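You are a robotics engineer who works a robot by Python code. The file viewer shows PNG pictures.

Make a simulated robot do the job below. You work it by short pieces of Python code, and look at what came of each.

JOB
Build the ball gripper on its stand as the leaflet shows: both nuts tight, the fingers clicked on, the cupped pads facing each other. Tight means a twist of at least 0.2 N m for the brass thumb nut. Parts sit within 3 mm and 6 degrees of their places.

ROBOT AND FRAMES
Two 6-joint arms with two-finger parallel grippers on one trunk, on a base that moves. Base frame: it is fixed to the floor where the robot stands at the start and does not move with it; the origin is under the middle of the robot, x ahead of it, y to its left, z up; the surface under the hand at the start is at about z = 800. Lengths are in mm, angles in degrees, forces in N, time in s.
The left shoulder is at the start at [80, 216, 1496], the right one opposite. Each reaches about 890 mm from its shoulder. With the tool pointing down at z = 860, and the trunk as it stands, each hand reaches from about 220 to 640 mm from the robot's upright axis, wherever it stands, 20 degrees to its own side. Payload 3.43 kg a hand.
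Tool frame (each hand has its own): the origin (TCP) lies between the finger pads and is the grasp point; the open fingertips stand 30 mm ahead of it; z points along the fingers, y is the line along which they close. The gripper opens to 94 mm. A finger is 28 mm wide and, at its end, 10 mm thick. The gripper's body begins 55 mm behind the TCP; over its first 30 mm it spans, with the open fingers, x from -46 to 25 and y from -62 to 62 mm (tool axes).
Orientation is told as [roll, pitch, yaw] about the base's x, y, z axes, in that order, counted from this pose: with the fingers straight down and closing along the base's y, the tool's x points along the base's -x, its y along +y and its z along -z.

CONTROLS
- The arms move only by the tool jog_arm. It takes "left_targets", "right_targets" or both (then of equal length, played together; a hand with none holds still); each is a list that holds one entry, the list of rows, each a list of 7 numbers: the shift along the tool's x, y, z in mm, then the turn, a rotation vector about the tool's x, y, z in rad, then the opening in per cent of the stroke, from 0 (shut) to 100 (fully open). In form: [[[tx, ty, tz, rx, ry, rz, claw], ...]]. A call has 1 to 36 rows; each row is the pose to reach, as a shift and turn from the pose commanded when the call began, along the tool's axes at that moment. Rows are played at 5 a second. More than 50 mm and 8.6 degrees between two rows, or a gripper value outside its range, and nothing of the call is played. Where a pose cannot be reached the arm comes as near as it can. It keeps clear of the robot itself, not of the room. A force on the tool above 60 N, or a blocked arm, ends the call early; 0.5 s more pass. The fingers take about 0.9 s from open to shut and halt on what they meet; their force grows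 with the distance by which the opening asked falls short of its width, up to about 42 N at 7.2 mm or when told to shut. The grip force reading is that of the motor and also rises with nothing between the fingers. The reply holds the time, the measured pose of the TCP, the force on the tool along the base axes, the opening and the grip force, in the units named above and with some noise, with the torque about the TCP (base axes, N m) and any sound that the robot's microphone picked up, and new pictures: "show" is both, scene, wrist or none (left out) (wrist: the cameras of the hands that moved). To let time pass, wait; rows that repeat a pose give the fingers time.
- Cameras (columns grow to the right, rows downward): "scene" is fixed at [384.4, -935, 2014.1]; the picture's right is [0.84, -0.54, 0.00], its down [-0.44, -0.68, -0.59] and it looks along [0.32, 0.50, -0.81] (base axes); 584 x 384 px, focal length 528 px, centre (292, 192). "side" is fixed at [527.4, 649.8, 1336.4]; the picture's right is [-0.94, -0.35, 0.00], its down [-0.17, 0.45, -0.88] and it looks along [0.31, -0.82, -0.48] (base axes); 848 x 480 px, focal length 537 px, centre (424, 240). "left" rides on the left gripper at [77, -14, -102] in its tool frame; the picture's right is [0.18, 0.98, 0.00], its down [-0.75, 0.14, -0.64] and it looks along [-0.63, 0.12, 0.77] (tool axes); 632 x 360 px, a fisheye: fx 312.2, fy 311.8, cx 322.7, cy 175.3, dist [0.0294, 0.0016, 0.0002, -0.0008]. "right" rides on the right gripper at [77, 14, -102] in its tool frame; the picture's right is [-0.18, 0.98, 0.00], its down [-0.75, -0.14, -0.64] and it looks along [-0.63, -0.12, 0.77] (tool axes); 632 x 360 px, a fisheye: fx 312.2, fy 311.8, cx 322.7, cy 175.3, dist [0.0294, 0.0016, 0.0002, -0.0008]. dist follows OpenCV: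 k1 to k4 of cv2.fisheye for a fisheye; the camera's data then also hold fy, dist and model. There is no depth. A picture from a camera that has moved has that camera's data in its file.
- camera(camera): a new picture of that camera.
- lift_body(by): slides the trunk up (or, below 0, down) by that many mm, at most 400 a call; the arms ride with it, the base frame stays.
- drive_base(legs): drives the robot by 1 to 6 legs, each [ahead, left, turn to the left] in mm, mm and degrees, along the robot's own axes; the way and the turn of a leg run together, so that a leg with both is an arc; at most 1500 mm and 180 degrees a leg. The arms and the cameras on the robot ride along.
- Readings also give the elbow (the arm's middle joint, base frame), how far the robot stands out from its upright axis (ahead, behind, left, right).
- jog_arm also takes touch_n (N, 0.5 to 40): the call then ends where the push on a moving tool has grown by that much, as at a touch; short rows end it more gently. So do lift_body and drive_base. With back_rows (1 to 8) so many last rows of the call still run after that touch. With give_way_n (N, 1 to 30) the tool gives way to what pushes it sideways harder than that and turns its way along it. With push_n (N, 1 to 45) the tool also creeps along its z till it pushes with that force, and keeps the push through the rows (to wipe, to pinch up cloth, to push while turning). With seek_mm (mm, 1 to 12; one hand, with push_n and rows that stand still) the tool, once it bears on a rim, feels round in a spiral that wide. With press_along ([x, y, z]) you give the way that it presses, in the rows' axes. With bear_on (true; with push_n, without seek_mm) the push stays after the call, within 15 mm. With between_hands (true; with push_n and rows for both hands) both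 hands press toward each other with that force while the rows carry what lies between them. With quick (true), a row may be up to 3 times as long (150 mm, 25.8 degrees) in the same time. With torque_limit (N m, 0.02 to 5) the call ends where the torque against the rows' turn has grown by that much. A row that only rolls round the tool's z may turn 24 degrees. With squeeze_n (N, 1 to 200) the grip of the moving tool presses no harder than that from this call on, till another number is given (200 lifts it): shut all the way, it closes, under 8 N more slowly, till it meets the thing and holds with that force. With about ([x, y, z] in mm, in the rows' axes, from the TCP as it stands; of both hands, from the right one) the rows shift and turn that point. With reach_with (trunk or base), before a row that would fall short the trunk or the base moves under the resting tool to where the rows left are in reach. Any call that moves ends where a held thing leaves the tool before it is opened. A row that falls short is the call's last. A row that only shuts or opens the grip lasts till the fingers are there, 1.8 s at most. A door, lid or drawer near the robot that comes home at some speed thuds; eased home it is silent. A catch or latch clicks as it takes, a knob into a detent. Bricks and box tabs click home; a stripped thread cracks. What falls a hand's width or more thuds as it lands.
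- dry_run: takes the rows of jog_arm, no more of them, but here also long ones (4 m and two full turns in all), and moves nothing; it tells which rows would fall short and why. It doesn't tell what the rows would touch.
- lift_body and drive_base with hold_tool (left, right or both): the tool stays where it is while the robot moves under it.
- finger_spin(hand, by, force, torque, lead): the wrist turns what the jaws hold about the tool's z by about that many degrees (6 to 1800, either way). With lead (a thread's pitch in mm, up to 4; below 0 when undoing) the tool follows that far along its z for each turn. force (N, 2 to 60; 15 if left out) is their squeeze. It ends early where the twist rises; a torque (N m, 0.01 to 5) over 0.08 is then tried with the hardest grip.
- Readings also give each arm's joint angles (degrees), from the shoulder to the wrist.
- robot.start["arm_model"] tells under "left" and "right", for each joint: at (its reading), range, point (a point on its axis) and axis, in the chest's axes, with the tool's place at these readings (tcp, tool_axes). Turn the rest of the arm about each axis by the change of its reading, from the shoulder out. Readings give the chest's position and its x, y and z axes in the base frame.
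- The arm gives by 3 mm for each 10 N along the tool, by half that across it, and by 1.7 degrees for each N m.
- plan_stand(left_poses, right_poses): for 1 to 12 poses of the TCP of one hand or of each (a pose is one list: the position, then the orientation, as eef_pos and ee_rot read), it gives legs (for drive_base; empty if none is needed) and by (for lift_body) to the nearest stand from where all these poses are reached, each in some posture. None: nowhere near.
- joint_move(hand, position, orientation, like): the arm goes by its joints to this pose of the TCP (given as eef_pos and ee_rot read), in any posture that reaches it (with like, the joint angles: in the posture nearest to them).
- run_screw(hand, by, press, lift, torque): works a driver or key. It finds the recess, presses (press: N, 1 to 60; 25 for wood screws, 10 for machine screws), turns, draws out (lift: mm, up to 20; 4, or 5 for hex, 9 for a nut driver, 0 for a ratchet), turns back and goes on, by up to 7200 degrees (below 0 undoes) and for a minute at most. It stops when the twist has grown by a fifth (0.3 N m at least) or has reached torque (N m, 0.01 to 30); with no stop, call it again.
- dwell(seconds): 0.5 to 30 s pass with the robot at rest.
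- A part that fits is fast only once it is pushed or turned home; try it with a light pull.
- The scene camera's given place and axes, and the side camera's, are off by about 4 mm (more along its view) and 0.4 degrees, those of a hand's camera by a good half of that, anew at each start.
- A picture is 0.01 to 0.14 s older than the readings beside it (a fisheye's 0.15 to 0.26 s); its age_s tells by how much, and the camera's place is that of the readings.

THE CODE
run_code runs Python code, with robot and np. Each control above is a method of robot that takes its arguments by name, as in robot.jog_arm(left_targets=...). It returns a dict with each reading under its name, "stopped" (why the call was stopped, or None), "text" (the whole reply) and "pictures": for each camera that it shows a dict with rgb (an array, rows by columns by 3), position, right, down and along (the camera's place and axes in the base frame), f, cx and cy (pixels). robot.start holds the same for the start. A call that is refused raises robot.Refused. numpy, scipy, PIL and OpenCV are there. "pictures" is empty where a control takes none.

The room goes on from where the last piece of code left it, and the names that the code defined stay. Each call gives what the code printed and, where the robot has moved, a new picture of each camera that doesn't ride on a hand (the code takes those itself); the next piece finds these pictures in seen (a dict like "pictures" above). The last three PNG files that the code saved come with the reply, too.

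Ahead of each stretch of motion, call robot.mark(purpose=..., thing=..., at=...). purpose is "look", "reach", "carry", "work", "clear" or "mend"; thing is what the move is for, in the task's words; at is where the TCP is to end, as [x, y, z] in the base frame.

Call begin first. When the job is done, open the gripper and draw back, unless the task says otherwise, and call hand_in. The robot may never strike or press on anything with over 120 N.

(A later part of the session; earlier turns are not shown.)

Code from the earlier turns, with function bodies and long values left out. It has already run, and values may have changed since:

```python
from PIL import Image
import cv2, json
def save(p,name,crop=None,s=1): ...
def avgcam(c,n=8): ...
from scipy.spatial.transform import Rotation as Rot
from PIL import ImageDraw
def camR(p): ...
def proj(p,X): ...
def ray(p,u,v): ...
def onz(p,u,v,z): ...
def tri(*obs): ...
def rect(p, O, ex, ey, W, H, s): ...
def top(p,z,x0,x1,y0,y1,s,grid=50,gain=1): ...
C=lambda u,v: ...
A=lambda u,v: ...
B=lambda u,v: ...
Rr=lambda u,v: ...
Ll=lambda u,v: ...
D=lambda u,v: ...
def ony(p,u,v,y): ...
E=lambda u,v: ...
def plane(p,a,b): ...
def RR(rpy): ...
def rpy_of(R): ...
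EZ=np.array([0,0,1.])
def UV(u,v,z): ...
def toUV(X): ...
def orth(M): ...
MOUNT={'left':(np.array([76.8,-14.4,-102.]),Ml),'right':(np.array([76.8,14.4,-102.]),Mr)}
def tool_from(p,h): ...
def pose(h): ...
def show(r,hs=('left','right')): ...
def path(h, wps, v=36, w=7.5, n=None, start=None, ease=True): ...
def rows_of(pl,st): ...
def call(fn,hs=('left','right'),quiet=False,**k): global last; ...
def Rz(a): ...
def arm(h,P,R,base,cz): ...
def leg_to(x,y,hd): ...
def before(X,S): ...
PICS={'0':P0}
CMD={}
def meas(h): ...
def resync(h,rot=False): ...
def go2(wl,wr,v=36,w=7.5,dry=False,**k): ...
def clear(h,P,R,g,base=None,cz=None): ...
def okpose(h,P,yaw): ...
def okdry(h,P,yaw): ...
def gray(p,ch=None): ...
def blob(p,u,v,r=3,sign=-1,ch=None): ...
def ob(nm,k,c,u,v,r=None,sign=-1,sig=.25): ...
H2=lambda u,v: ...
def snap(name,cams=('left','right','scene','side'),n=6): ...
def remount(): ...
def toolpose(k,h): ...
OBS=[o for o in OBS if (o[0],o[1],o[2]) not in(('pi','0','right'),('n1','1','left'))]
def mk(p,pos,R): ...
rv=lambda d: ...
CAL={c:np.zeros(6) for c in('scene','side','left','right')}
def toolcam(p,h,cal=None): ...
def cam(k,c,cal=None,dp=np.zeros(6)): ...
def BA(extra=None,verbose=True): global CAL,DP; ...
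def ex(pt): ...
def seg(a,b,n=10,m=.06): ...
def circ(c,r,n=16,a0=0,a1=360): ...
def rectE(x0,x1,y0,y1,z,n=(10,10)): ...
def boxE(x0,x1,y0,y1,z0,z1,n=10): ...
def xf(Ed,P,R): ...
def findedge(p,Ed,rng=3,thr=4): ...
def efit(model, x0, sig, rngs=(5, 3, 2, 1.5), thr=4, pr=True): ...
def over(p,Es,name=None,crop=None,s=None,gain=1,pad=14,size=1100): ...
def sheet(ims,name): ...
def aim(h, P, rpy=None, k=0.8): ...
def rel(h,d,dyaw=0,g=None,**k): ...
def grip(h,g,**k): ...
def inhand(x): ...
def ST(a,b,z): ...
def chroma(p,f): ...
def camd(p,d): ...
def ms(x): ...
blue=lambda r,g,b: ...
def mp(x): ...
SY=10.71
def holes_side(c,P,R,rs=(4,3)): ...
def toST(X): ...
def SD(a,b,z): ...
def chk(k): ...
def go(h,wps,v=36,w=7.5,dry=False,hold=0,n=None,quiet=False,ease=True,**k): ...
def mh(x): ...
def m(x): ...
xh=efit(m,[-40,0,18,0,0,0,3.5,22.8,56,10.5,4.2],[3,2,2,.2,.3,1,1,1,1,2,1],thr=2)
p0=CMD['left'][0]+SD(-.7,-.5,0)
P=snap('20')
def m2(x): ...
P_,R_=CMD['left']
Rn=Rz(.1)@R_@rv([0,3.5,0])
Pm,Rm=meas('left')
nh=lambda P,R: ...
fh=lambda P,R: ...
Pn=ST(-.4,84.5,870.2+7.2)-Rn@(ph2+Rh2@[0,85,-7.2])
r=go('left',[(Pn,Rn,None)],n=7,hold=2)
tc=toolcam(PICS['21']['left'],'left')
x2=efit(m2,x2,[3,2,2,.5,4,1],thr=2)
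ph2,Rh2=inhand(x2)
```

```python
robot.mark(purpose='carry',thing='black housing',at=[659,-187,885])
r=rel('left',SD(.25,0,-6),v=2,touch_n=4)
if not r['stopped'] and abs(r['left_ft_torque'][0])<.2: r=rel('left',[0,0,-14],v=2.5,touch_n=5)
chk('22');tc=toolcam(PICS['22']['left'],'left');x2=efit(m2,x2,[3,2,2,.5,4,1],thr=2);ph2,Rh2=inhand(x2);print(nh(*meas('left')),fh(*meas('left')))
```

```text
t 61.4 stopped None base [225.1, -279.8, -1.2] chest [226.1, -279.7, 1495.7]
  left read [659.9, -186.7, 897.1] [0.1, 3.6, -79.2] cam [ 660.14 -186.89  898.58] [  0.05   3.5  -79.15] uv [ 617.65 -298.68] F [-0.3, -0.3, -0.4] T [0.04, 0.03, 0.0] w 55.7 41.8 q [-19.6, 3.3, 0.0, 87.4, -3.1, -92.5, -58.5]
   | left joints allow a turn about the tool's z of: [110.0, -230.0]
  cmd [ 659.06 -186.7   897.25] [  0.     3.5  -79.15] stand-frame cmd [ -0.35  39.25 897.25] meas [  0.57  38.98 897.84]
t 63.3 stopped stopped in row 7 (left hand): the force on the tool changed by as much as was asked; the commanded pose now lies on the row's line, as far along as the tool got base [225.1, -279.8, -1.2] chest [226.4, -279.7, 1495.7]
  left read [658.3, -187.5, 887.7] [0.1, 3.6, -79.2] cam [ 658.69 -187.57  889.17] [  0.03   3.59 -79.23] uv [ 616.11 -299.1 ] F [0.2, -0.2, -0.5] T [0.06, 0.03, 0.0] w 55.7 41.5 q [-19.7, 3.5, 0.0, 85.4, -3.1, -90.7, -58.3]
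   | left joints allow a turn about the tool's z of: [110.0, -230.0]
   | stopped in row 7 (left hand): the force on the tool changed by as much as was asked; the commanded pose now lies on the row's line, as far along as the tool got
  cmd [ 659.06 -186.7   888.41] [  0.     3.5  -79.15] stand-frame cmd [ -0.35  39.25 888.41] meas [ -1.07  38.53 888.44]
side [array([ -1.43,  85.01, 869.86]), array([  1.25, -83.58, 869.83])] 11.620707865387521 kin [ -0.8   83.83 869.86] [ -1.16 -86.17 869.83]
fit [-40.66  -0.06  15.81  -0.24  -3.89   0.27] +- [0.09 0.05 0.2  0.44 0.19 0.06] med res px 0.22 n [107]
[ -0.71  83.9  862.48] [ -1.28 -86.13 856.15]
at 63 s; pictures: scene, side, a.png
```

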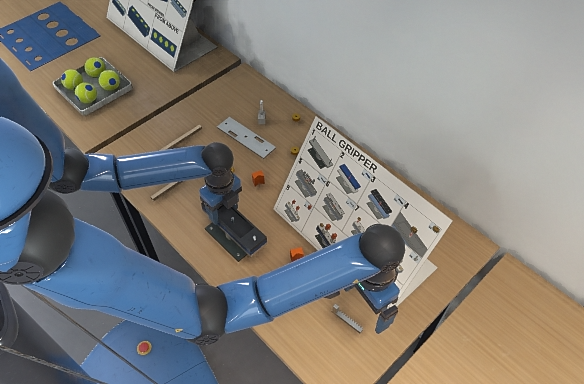

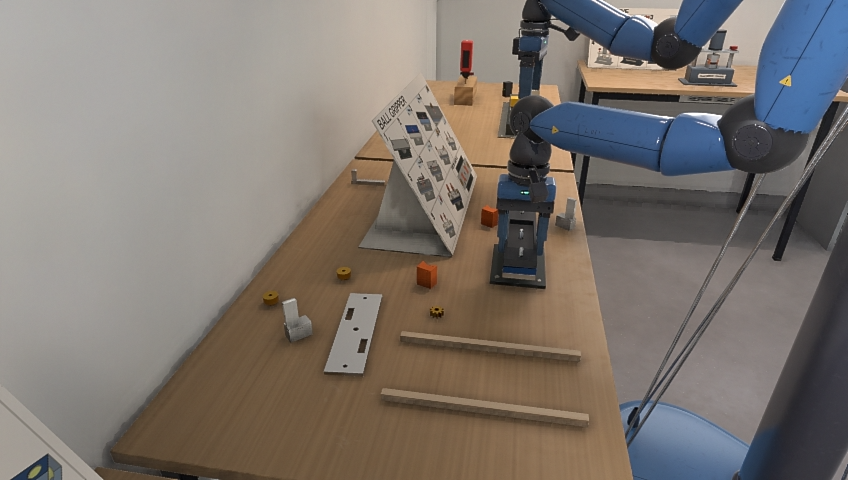

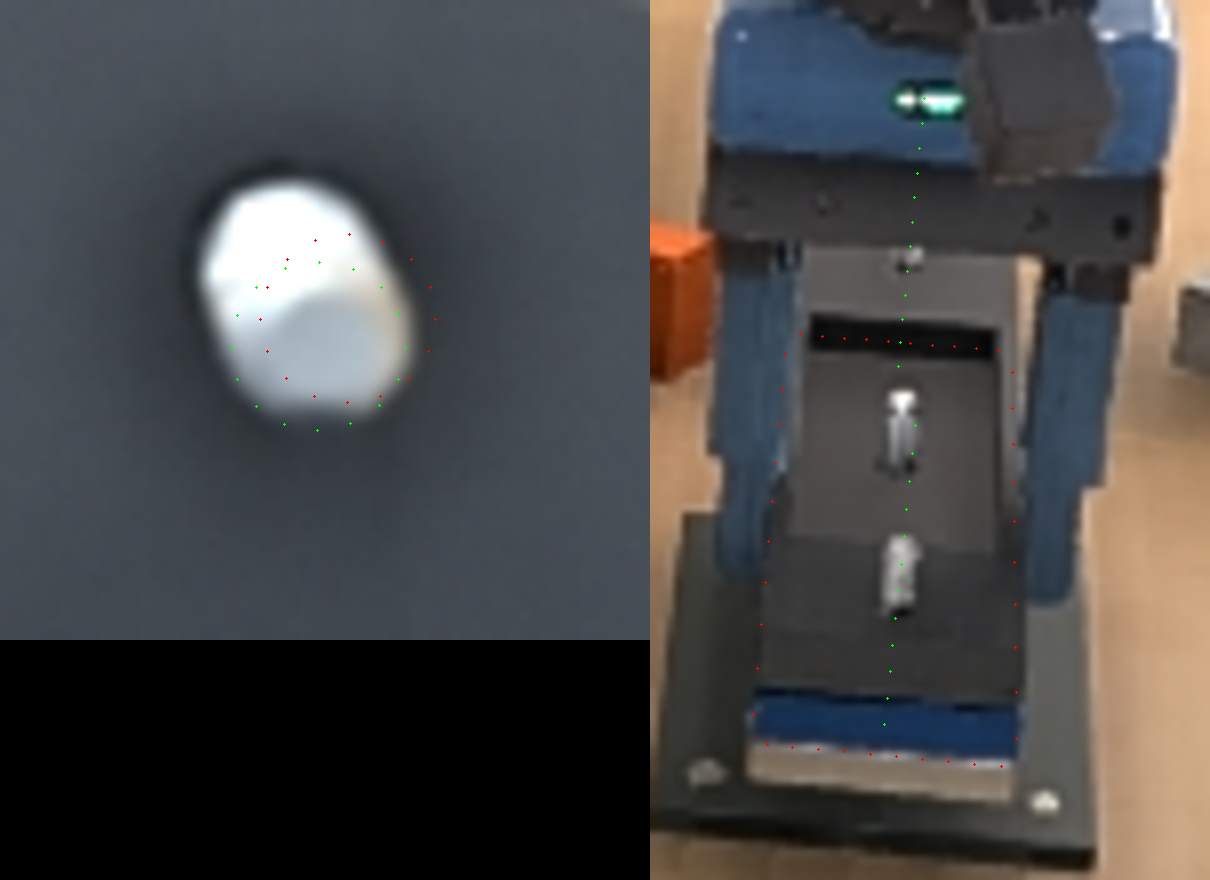

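```python
r=rel('left',[0,0,-4.6],n=4,hold=2)
print(nh(*meas('left')),fh(*meas('left')))
sheet([top(cam(k,'left'),809,742,782,-49,-9,16,grid=10) for k in('8','9')],'a.png')
ims=[top(cam(k,c),809,735,800,-645,-535,10,grid=10) for k,c in(('2','left'),('9','right'))]
o=Image.new('RGB',(1100,1300));o.paste(ims[0],(0,0));o.paste(ims[1],(0,650));o.save('b.png')
```

```text
t 64.5 stopped None base [225.1, -279.8, -1.2] chest [225.4, -279.1, 1494.4]
  left read [659.3, -188.2, 888.3] [0.5, 3.3, -79.0] cam [ 659.57 -187.31  888.58] [  0.5    3.35 -79.15] uv [ 617.02 -299.  ] F [-0.5, -0.4, 7.3] T [-0.02, -0.18, 0.02] w 55.7 42.2 q [-19.6, 3.2, 0.0, 85.6, -3.1, -90.1, -58.4]
   | left_mean force: [-1.45, -0.33, 7.37]
   | right_mean force: [0.09, 0.04, 0.23]
   | left joints allow a turn about the tool's z of: [110.0, -230.0]
  cmd [ 659.06 -186.7   883.81] [  0.     3.5  -79.15] stand-frame cmd [ -0.35  39.25 883.81] meas [ -0.18  38.14 888.44]
[  0.28  83.39 862.28] [  0.08 -86.67 856.73]
at 65 s; pictures: scene, side, a.png, b.png
```

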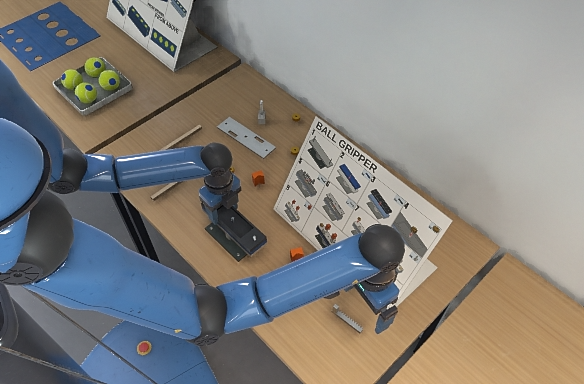

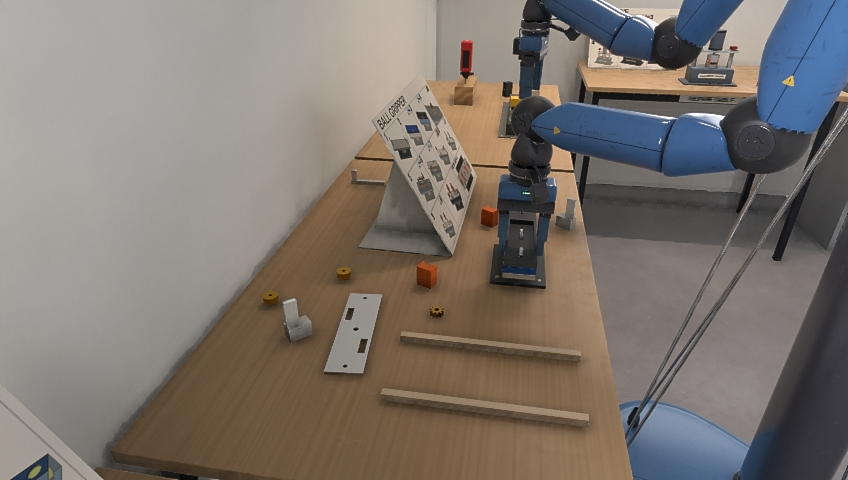

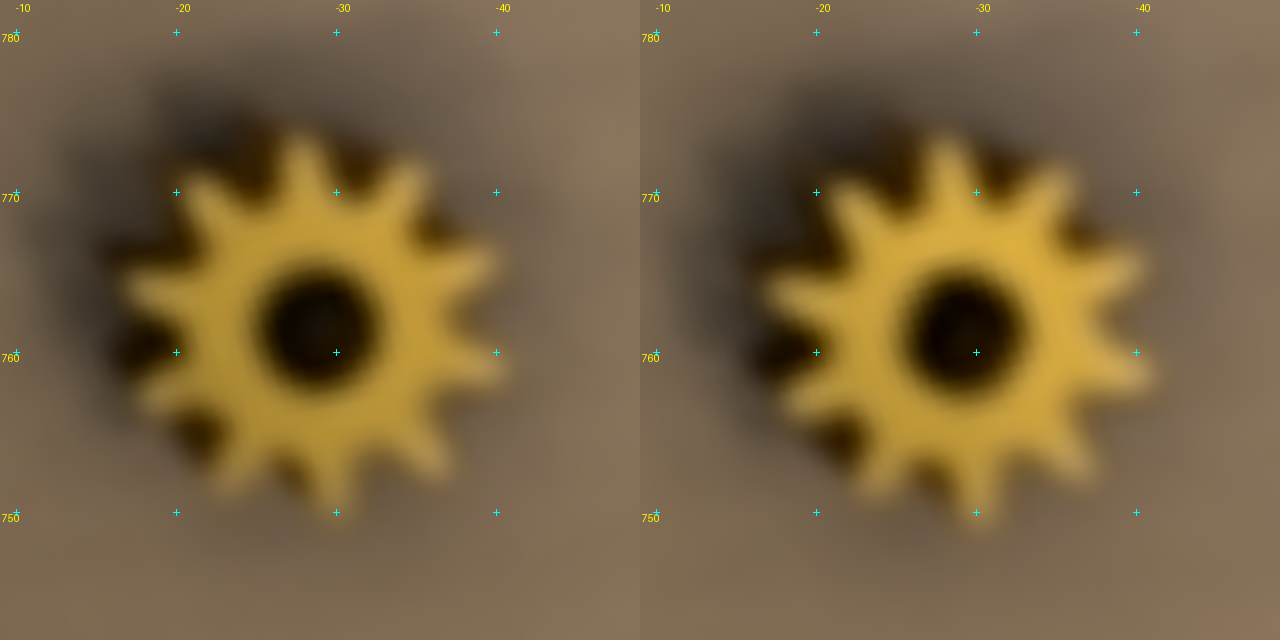

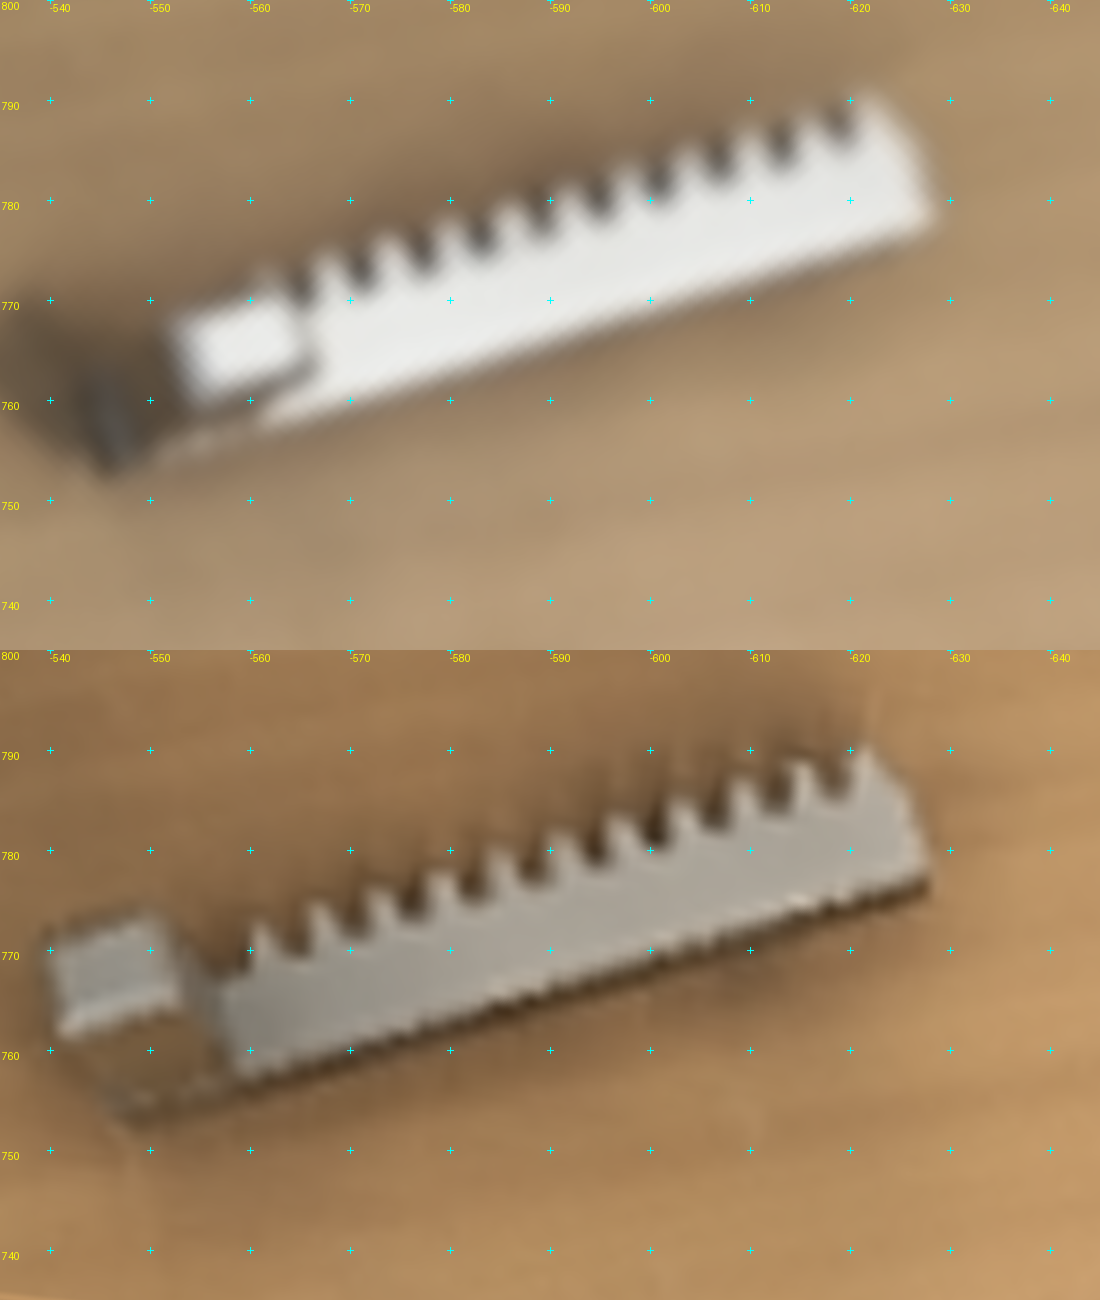

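```python
P=snap('23',n=10);cs=cam('23','side')
ims=[]
for k in('15','22','23'):
    im=Image.fromarray(np.clip(rect(cam(k,'side'),ST(40,98,890),SD(-1,0,0),-EZ,80,70,7)*1.8,0,255).astype(np.uint8));d=ImageDraw.Draw(im)
    for z in range(830,890,5): d.line([0,(890-z)*7,50,(890-z)*7],fill=(255,255,0));d.text((0,(890-z)*7),str(z))
    ims.append(im)
sheet(ims,'a.png');save(P['scene'],'b.png',(190,170,290,270),10)
```

```text
at 65 s; pictures: a.png, b.png
```

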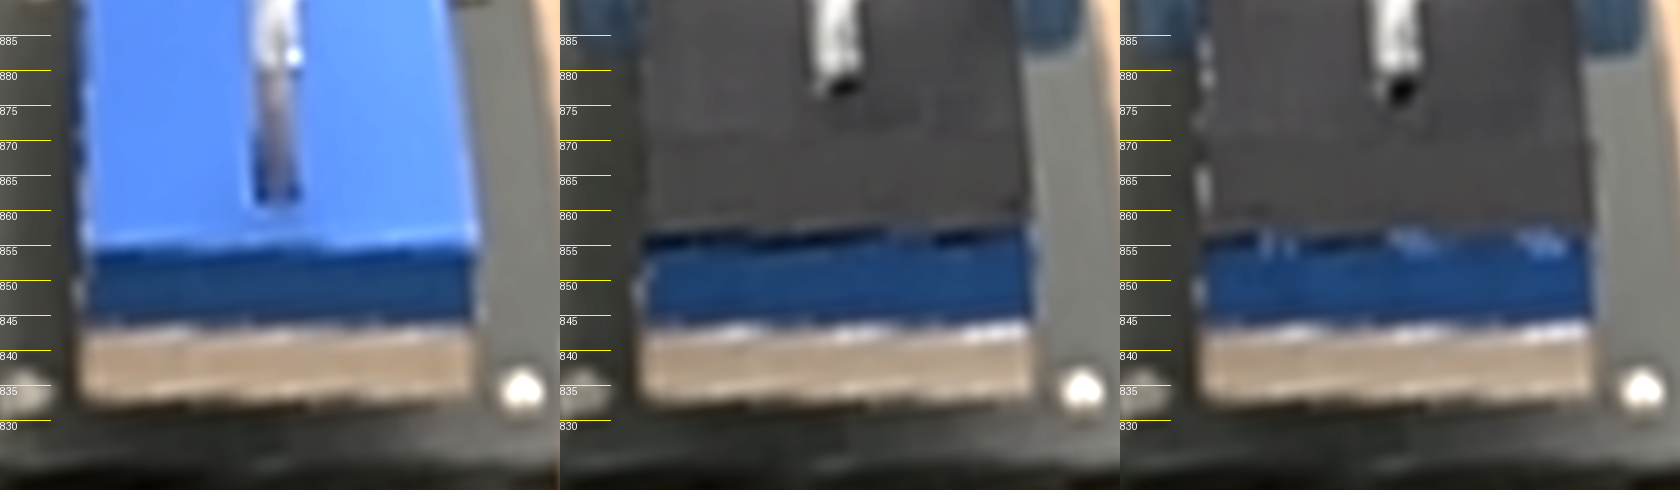

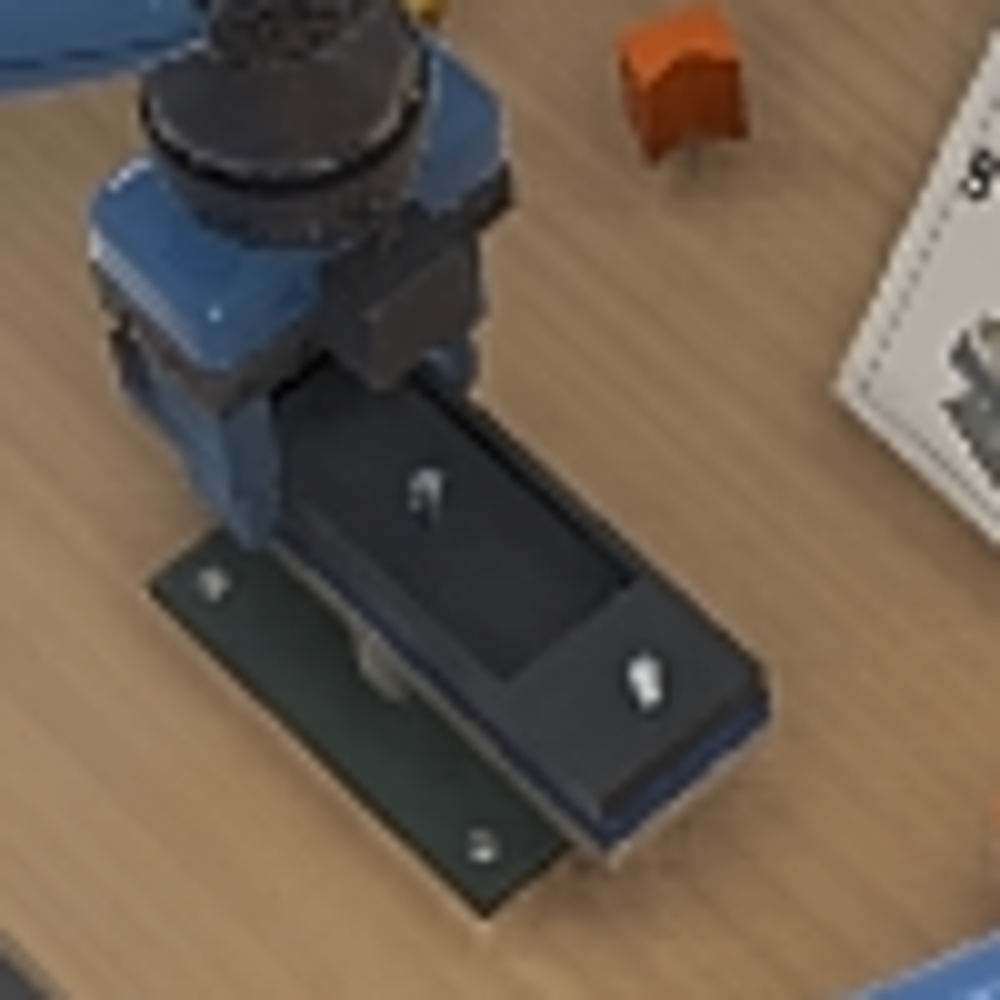

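```python
robot.mark(purpose='clear',thing='black housing',at=[659,-187,925])
r=rel('left',[0,0,2.5],g=70,n=1,hold=2,quiet=True)
def phase(c,X,R=np.eye(3),a0=0,a1=360):
    a=np.radians(np.arange(a0,a1,2.));g=(c['rgb'][...,0]*.5+c['rgb'][...,1]*.5-c['rgb'][...,2]*.6).astype(np.float32);s=0
    for r_ in(9,10,11):
        q=proj(c,X+np.c_[r_*np.cos(a),r_*np.sin(a),0*a]@R.T).astype(np.float32);v=cv2.remap(g,q[None,:,0],q[None,:,1],cv2.INTER_CUBIC)[0];s+=((v-v.mean())*np.exp(10j*a)).sum()
    return np.degrees(np.angle(s))/10
print([phase(cam(k,'left'),onz(cam(k,'left'),*[o for o in OBS if o[:2]==('pi',k)][0][3:5],809)) for k in('8','9')])
Gp=np.array([761.4,-29.0,831.5])
robot.mark(purpose='reach',thing='pinion',at=Gp.round().tolist())
p0=CMD['left'][0]
wp=[(np.r_[p0[:2],925],None,None),(p0+SD(45,45,46),[0,0,-50],55),(Gp+[0,0,50],[0,0,5],40),(Gp+[0,0,20],None,None)]
go('left',wp,dry=True);r=go('left',wp,v=30,hold=2)
P=snap('24');c=cam('24','left')
X=onz(c,*blob(c,*proj(c,[761.4,-29,809]),12),809);print(X,phase(c,X))
over(c,[circ(X,12,30),circ(X,4)],'a.png',crop=(0,0,632,360),s=2)
im=Image.fromarray(np.clip(rect(cam('24','side'),ST(40,98,890),SD(-1,0,0),-EZ,80,70,7)*1.8,0,255).astype(np.uint8));sheet([ims[2],im],'b.png')
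```

```text
[np.float64(5.056436158003114), np.float64(5.053740180157625)]
15 every row is in reach
t 68.8 stopped None base [225.1, -279.8, -1.2] chest [225.7, -280.0, 1494.3]
  left read [760.6, -29.1, 850.5] [0.0, 0.2, 5.2] cam [762.18 -27.94 850.1 ] [-0.02  0.23  5.24] uv [ 745.75 -159.87] F [-0.6, -0.1, -0.6] T [0.03, 0.04, 0.02] w 39.5 0.1 q [6.0, 19.0, 0.0, 57.6, 0.0, -76.7, 0.5]
   | left_mean force: [0.51, -0.06, -0.18]
   | right_mean force: [0.28, -0.24, 0.23]
   | left joints allow a turn about the tool's z of: [170.0, -170.0]
  cmd [761.4 -29.  851.5] [0. 0. 5.] stand-frame cmd [129.51 175.18 851.5 ] meas [129.59 175.65 850.3 ]
[761.63 -28.97 809.  ] 4.976616577986145
a.png crop (0, 0, 632, 360) s 2
at 69 s; pictures: scene, side, a.png, b.png
```

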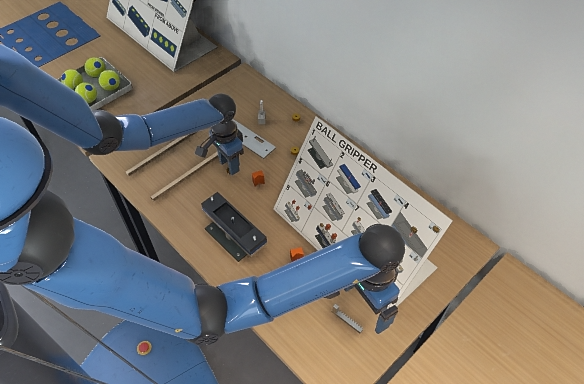

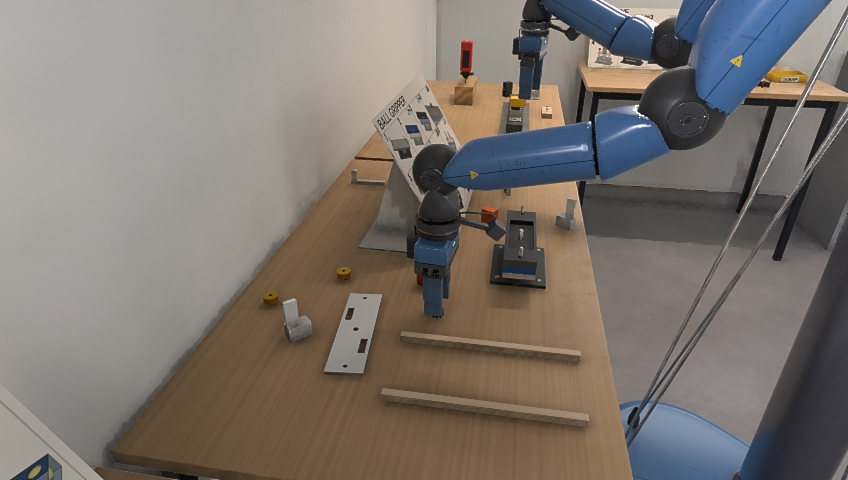

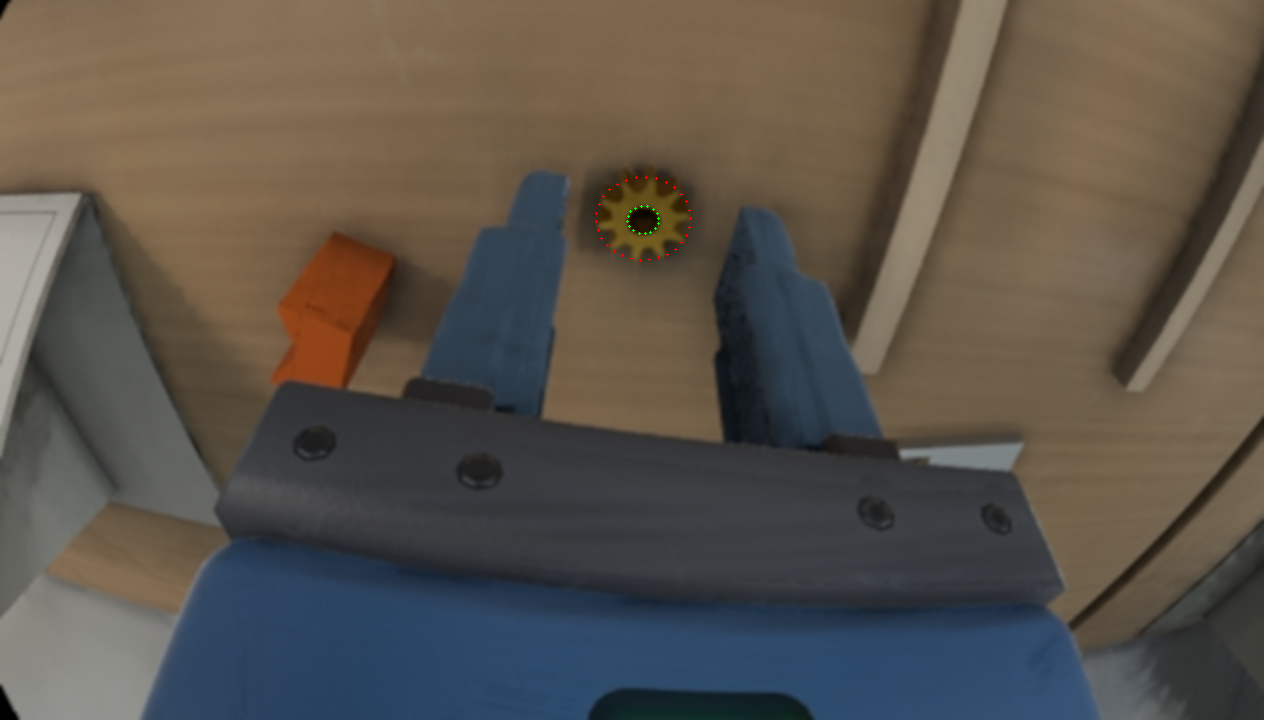

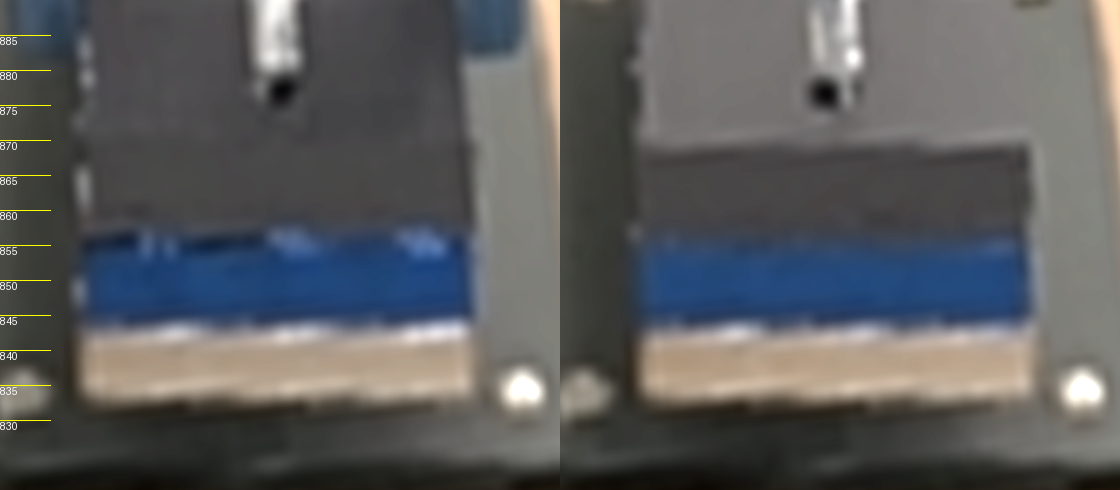

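```python
r=rel('left',[.2,-.3,-18.7],v=10,quiet=True)
r=grip('left',0)
P=snap('25',('left',));tc=toolcam(P['left'],'left')
# rack frame: origin under the post's middle, teeth toward +x, bar toward -y
def teeth(t0,z,hw=5,th=4.2,ks=range(11),n=3):
    E=[]
    for k in ks:
        y=-(t0+k*2*np.pi)
        for s in(-1,1): E.append(seg([hw,y+s*2.1,z],[hw+th,y+s*.6,z],n,.25))
    return np.vstack(E)
c2,c9r=cam('2','left'),cam('9','right')
def mr(x):
    P=np.r_[x[:2],0];R=Rz(x[2]);z,zt,t0,hw,hl,L=x[3:9]
    E=np.vstack([teeth(t0,z,hw,ks=range(1,10)),seg([-hw,-14,z],[-hw,-L,z],25),seg([-hw,-L,z],[hw,-L,z],5,.2),rectE(-hw,hw,-hl,hl,zt,(7,7))])
    return [(c9r,xf(E,P,R)),(camd(c2,x[9:12]),xf(E,P,R))]
xr=efit(mr,[759.8,-551,15.8,809,832,13.1,5,6,78,0,0,0],[1,1,1,1,3,1,.5,.5,1,.5,.5,.5],rngs=(2,1.5,1.5,1.2))
sheet([over(p,E,size=800) for p,E in mr(xr)],'a.png');save(P['left'],'b.png',(270,70,380,170),8)
```

```text
t 70.7 stopped None base [225.1, -279.8, -1.2] chest [225.8, -279.9, 1494.3]
  left read [760.6, -28.0, 831.6] [0.0, 0.2, 5.2] cam [762.85 -28.23 831.06] [-0.01  0.19  5.24] uv [ 746.36 -160.26] F [0.1, 0.3, -0.4] T [0.0, -0.02, -0.01] w 21.6 41.7 q [5.9, 20.6, 0.0, 51.6, 0.0, -72.3, 0.5]
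   | left_mean force: [-0.01, -0.17, 0.01]
   | right_mean force: [0.04, -0.01, 0.17]
   | left joints allow a turn about the tool's z of: [170.0, -170.0]
  cmd [761.6 -29.3 832.8] [0. 0. 5.] stand-frame cmd [129.65 174.85 832.8 ] meas [130.   175.99 831.33]
fit [ 760.27 -552.54   16.83  808.89  833.61   11.3     4.95    5.48   77.24    0.09    0.76    0.23] +- [0.21 0.18 0.15 0.66 0.74 0.13 0.07 0.09 0.22 0.16 0.33 0.51] med res px 0.17 n [112, 112]
at 71 s; pictures: scene, side, a.png, b.png
```

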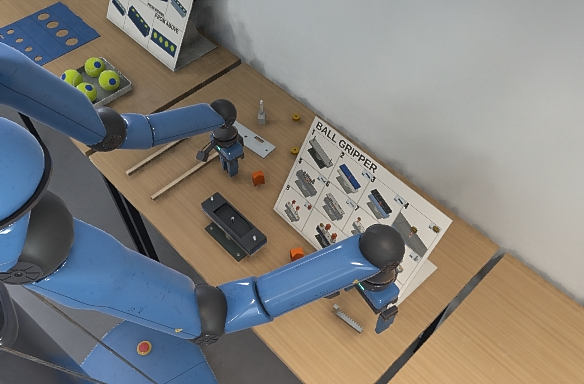

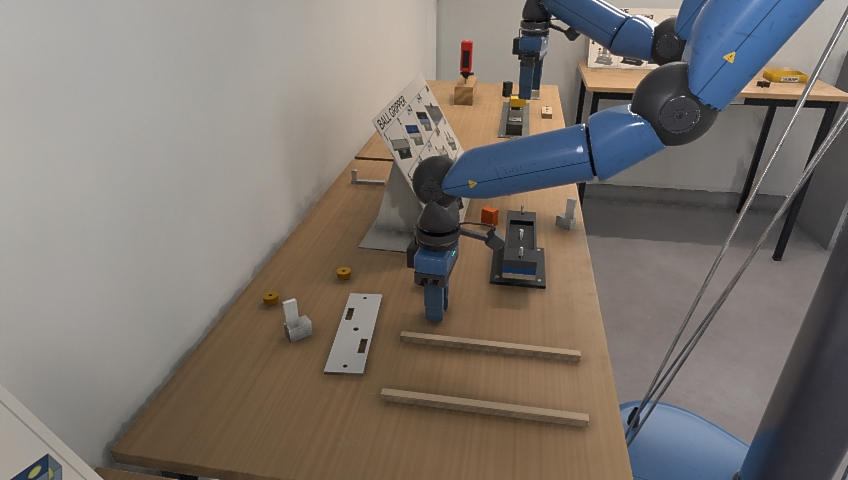

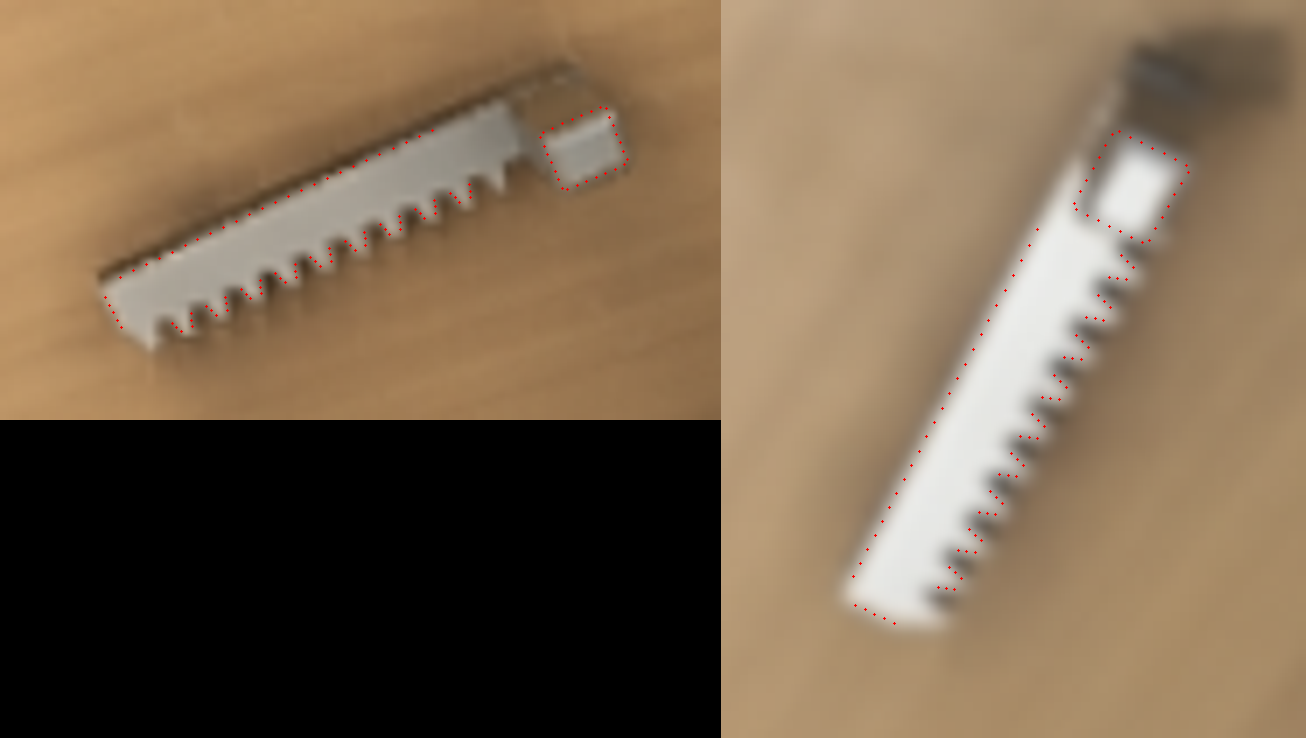

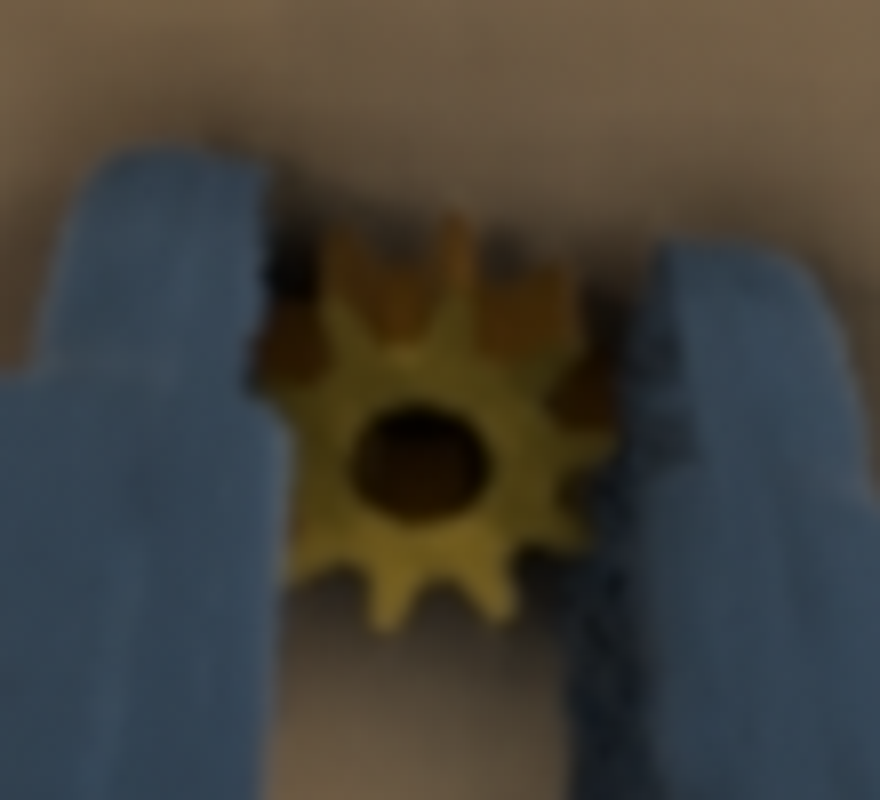

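```python
Pt,Rt=toolpose('25','left');zp=Pt[2]-809
def mg(x): return [(tc,circ([x[0],x[1],zp],x[2],24))]
xg=efit(mg,[0,0,4],[2,2,1],thr=2);print(zp,phase(tc,np.r_[xg[:2],zp]))
robot.mark(purpose='carry',thing='pinion',at=[667,-225,890])
p0=CMD['left'][0];T=ST(34,0,914)
wp=[(p0+[0,0,45],None,None),(p0+SD(-25,-35,80),None,None),(T+SD(12,22,4),[0,0,12.2],None),(T,None,None)]
r=go('left',wp,v=30,hold=2)
P=snap('26');c=cam('26','left')
HE=np.vstack([rectE(-28,28,-98,98,868.5,(10,60)),rectE(-23,23,-56,56,868.5,(10,40))])
over(c,[xf(HE,ST(0,0,0),Rz(SY)),circ(ST(0,0,876),3.5),np.vstack([circ(ST(0,y,886),3) for y in(85,-85)])],'a.png',crop=(100,0,560,220),s=3,gain=1.5)
```

```text
fit [ 0.31 -0.11  4.01] +- [0.05 0.04 0.03] med res px 0.08 n [24]
22.329455921409362 -0.17669003370460387
t 73.3 stopped None base [225.1, -279.8, -1.2] chest [225.7, -279.7, 1494.3]
  left read [700.6, -220.1, 912.8] [-0.1, -0.1, 12.1] cam [ 702.04 -218.76  912.87] [-0.18 -0.07 12.16] uv [ 653.39 -337.34] F [0.8, -0.5, 0.0] T [-0.01, 0.03, 0.01] w 21.6 42.3 q [-20.2, 10.2, 0.0, 81.4, 0.0, -91.5, 33.6]
   | left_mean force: [-0.5, -0.7, -0.4]
   | right_mean force: [-0.64, -0.13, 0.39]
   | left joints allow a turn about the tool's z of: [200.0, -130.0]
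  cmd [ 700.11 -218.88  914.  ] [ 0.   0.  12.2] stand-frame cmd [ 34.   0. 914.] meas [ 35.09  -0.76 912.84]
a.png crop (100, 0, 560, 220) s 3
at 73 s; pictures: scene, side, a.png
```

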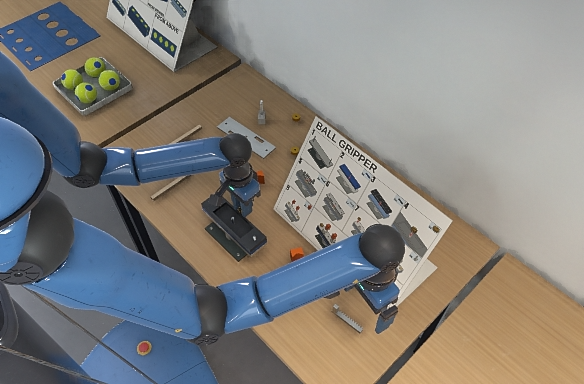

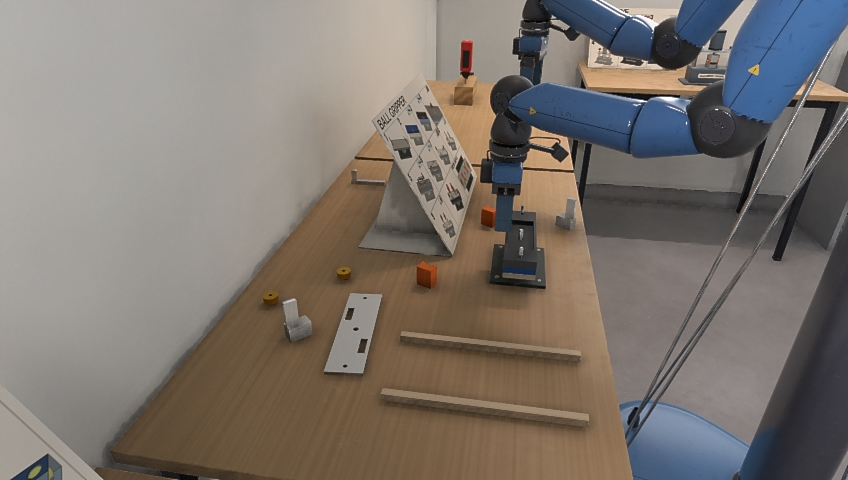

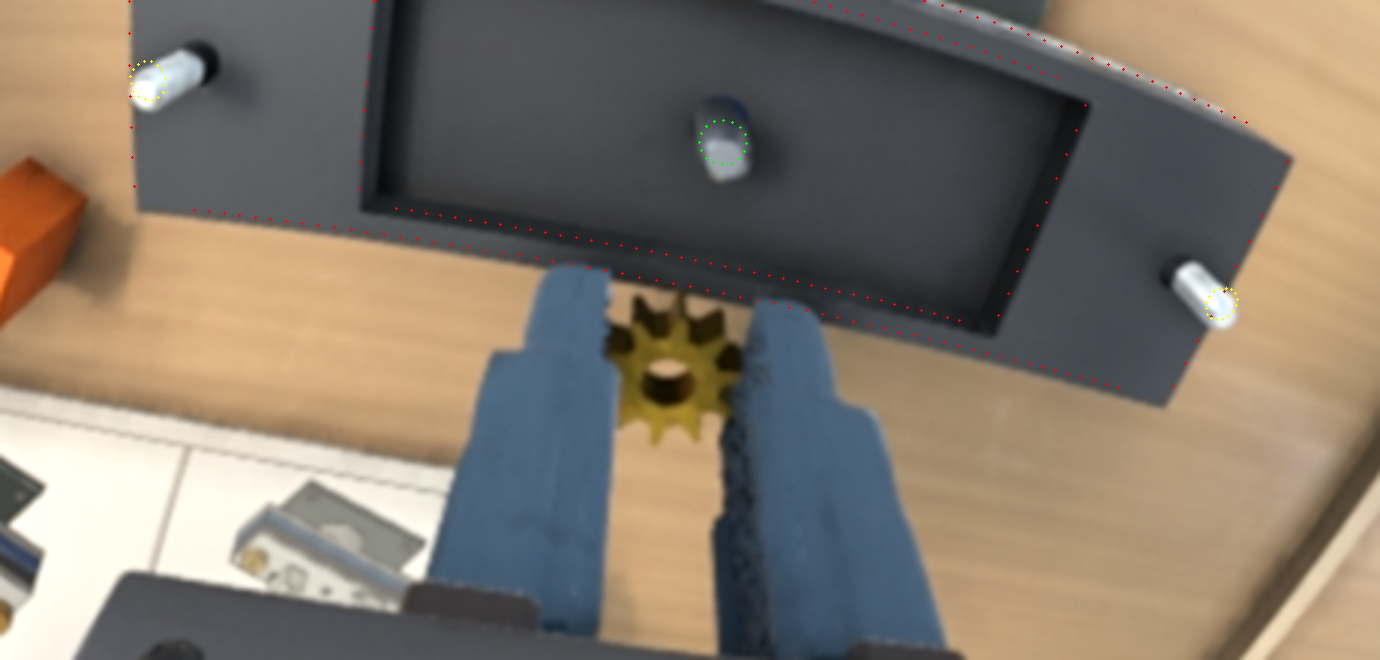

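```python
def hit(o,X,lo,hi):
    d=X-o;d=np.where(np.abs(d)<1e-9,1e-9,d);t0=(np.array(lo)-o)/d;t1=(np.array(hi)-o)/d;a=np.minimum(t0,t1).max(1);b=np.maximum(t0,t1).min(1);return (a<b)&(a<.999)&(b>0)
def vis(k,h,E,g,boxes=(),mg=2):
    P,R=toolpose(k,h);X=(E[:,:3]-P)@R;o=MOUNT[h][0]+CAL[h][:3];ok=np.ones(len(X),bool);w=g/2
    B=[([-46,-64,-80],[25+mg/2,64,-50])]+[([-14-mg,min(s*(w-mg),s*(w+t+mg)),-55],[14+mg,max(s*(w-mg),s*(w+t+mg)),z]) for s in(-1,1) for t,z in((10,31),(15,3))]+list(boxes)
    for lo,hi in B: ok&=~hit(o,X,lo,hi)
    return ok
HE=np.vstack([rectE(-28,28,-98,98,0,(10,60))[[*range(20),*range(80,140)]],rectE(-23,23,-56,56,0,(14,40))])
def fitH(k,h,g,boxes=(),E0=None,x0=None,zs=1.5,name='a.png',**kw):
    c=cam(k,h);E0=HE if E0 is None else E0;x0=[0,0,868.5,0] if x0 is None else x0
    E=E0[vis(k,h,xf(E0,ST(*x0[:3]),Rz(SY)),g,boxes)];f=lambda x:[(c,xf(E,ST(*x[:3]),Rz(SY+x[3])))]
    x=efit(f,x0,[2,2,zs,1],thr=2,**kw)
    if name: over(c,f(x)[0][1],name,gain=1.5,size=1300)
    return x
pb=[([-14,-13,20],[14,13,34])]
xH=fitH('26','left',21.6,pb);c=cam('26','left');cs=cam('26','side')
ax=(100+727/3-.5,161/3-.5)
X,e=tri((c,*ax),(cam('24','side'),*blob(cam('24','side'),*proj(cs,ST(0,0,877)),3,1)));print('axle',toST(X),e)
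for z in(875,876,877,878): print(z,toST(onz(c,*ax,z))-[*xH[:2],0])
print('base ring',efit(lambda x:[(c,circ(ST(x[0],x[1],xH[2]-10.4),x[2],12,110,270))],[xH[0],xH[1],4.4],[1,1,.2],thr=1,rngs=(2,1.5)))
for q in((146,95),(1222,312)): print('stud',toST(onz(c,100+q[0]/3-.5,q[1]/3-.5,886))-[*xH[:2],0])
over(c,[circ(ST(*xH[:2],877),3),circ(ST(*xH[:2],858),4.4)],'b.png',gain=2)
```

```text
fit [  1.46   0.58 869.09  -0.15] +- [0.04 0.04 0.07 0.03] med res px 0.18 n [137]
a.png crop (129, 0, 542, 145) s 3
axle [  1.52   1.42 875.75] [array([ 1. , -2.4]), array([-0.6, -0.3])]
875 [  1.53   0.78 875.  ]
876 [  1.23   0.65 876.  ]
877 [  0.93   0.53 877.  ]
878 [  0.63   0.4  878.  ]
fit [1.55 0.78 4.78] +- [0.25 0.12 0.22] med res px 0.12 n [12]
base ring [1.55 0.78 4.78]
stud [  0.71 -86.01 886.  ]
stud [ -0.17  85.28 886.  ]
b.png crop (316, 17, 362, 71) s 14
at 73 s; pictures: a.png, b.png
```

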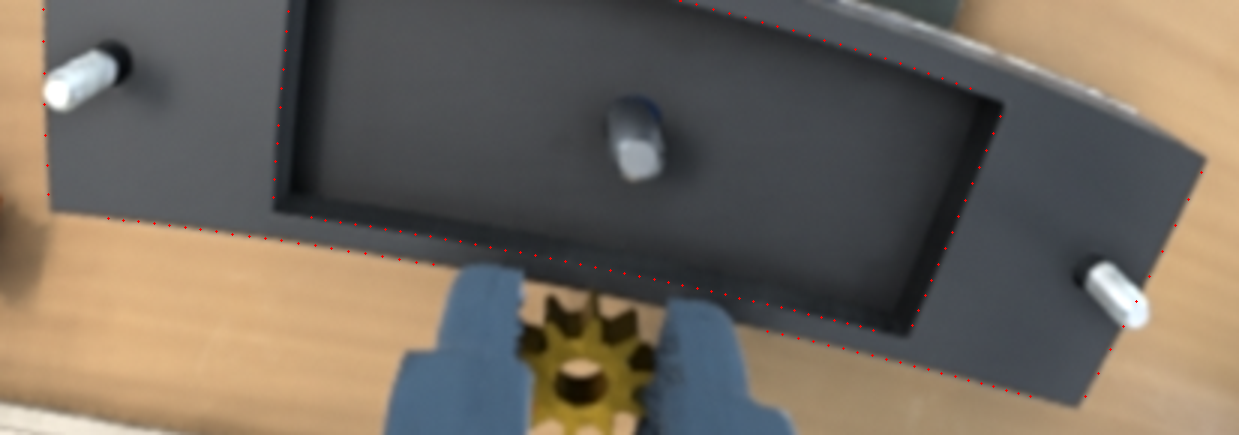

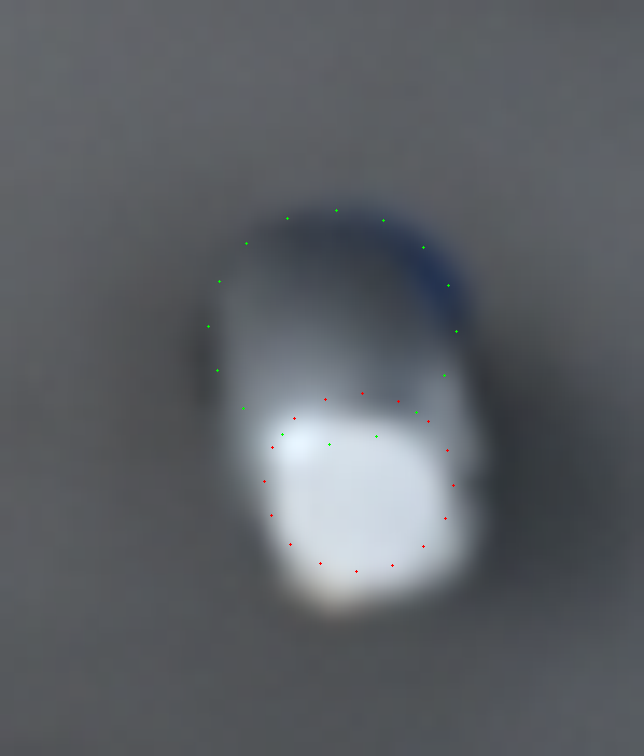

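```python
AX=np.array([.5,.2,0])
def err(k,h,xH,ptool,target):
    Pt,Rt=toolpose(k,h);return np.r_[xH[:3]]+Rz(xH[3])@target-toST(Pt+Rt@ptool)
pg=np.r_[xg[:2],32.3]
e=err('26','left',xH,pg,AX+[0,0,8]);print(e)
r=rel('left',SD(e[0],e[1],e[2]+2.2),v=14,hold=2)
P=snap('27',('left','side'));xH=fitH('27','left',21.6,pb,x0=[1,0,869,0]);print(err('27','left',xH,pg,AX+[0,0,8]))
```

```text
[-32.88   1.73  -3.44]
t 74.5 stopped None base [225.1, -279.8, -1.2] chest [225.6, -280.0, 1494.3]
  left read [668.8, -224.5, 910.8] [-0.1, -0.1, 12.1] cam [ 668.95 -223.97  912.16] [-0.14 -0.06 12.26] uv [ 619.89 -336.73] F [0.2, -0.8, 0.8] T [-0.02, -0.03, -0.01] w 21.6 42.2 q [-22.5, 5.6, 0.0, 87.2, 0.0, -92.6, 36.0]
   | left_mean force: [-0.18, 0.14, 0.67]
   | right_mean force: [-0.08, -0.1, -0.1]
   | left joints allow a turn about the tool's z of: [200.0, -130.0]
  cmd [ 667.48 -223.29  912.76] [ 0.   0.  12.2] stand-frame cmd [  1.12   1.73 912.76] meas [  2.31   0.54 911.48]
fit [  0.64   0.09 868.27  -0.12] +- [0.04 0.04 0.07 0.04] med res px 0.19 n [120]
a.png crop (125, 18, 515, 187) s 3
[-0.91 -0.07 -2.91]
at 75 s; pictures: scene, side, a.png
```

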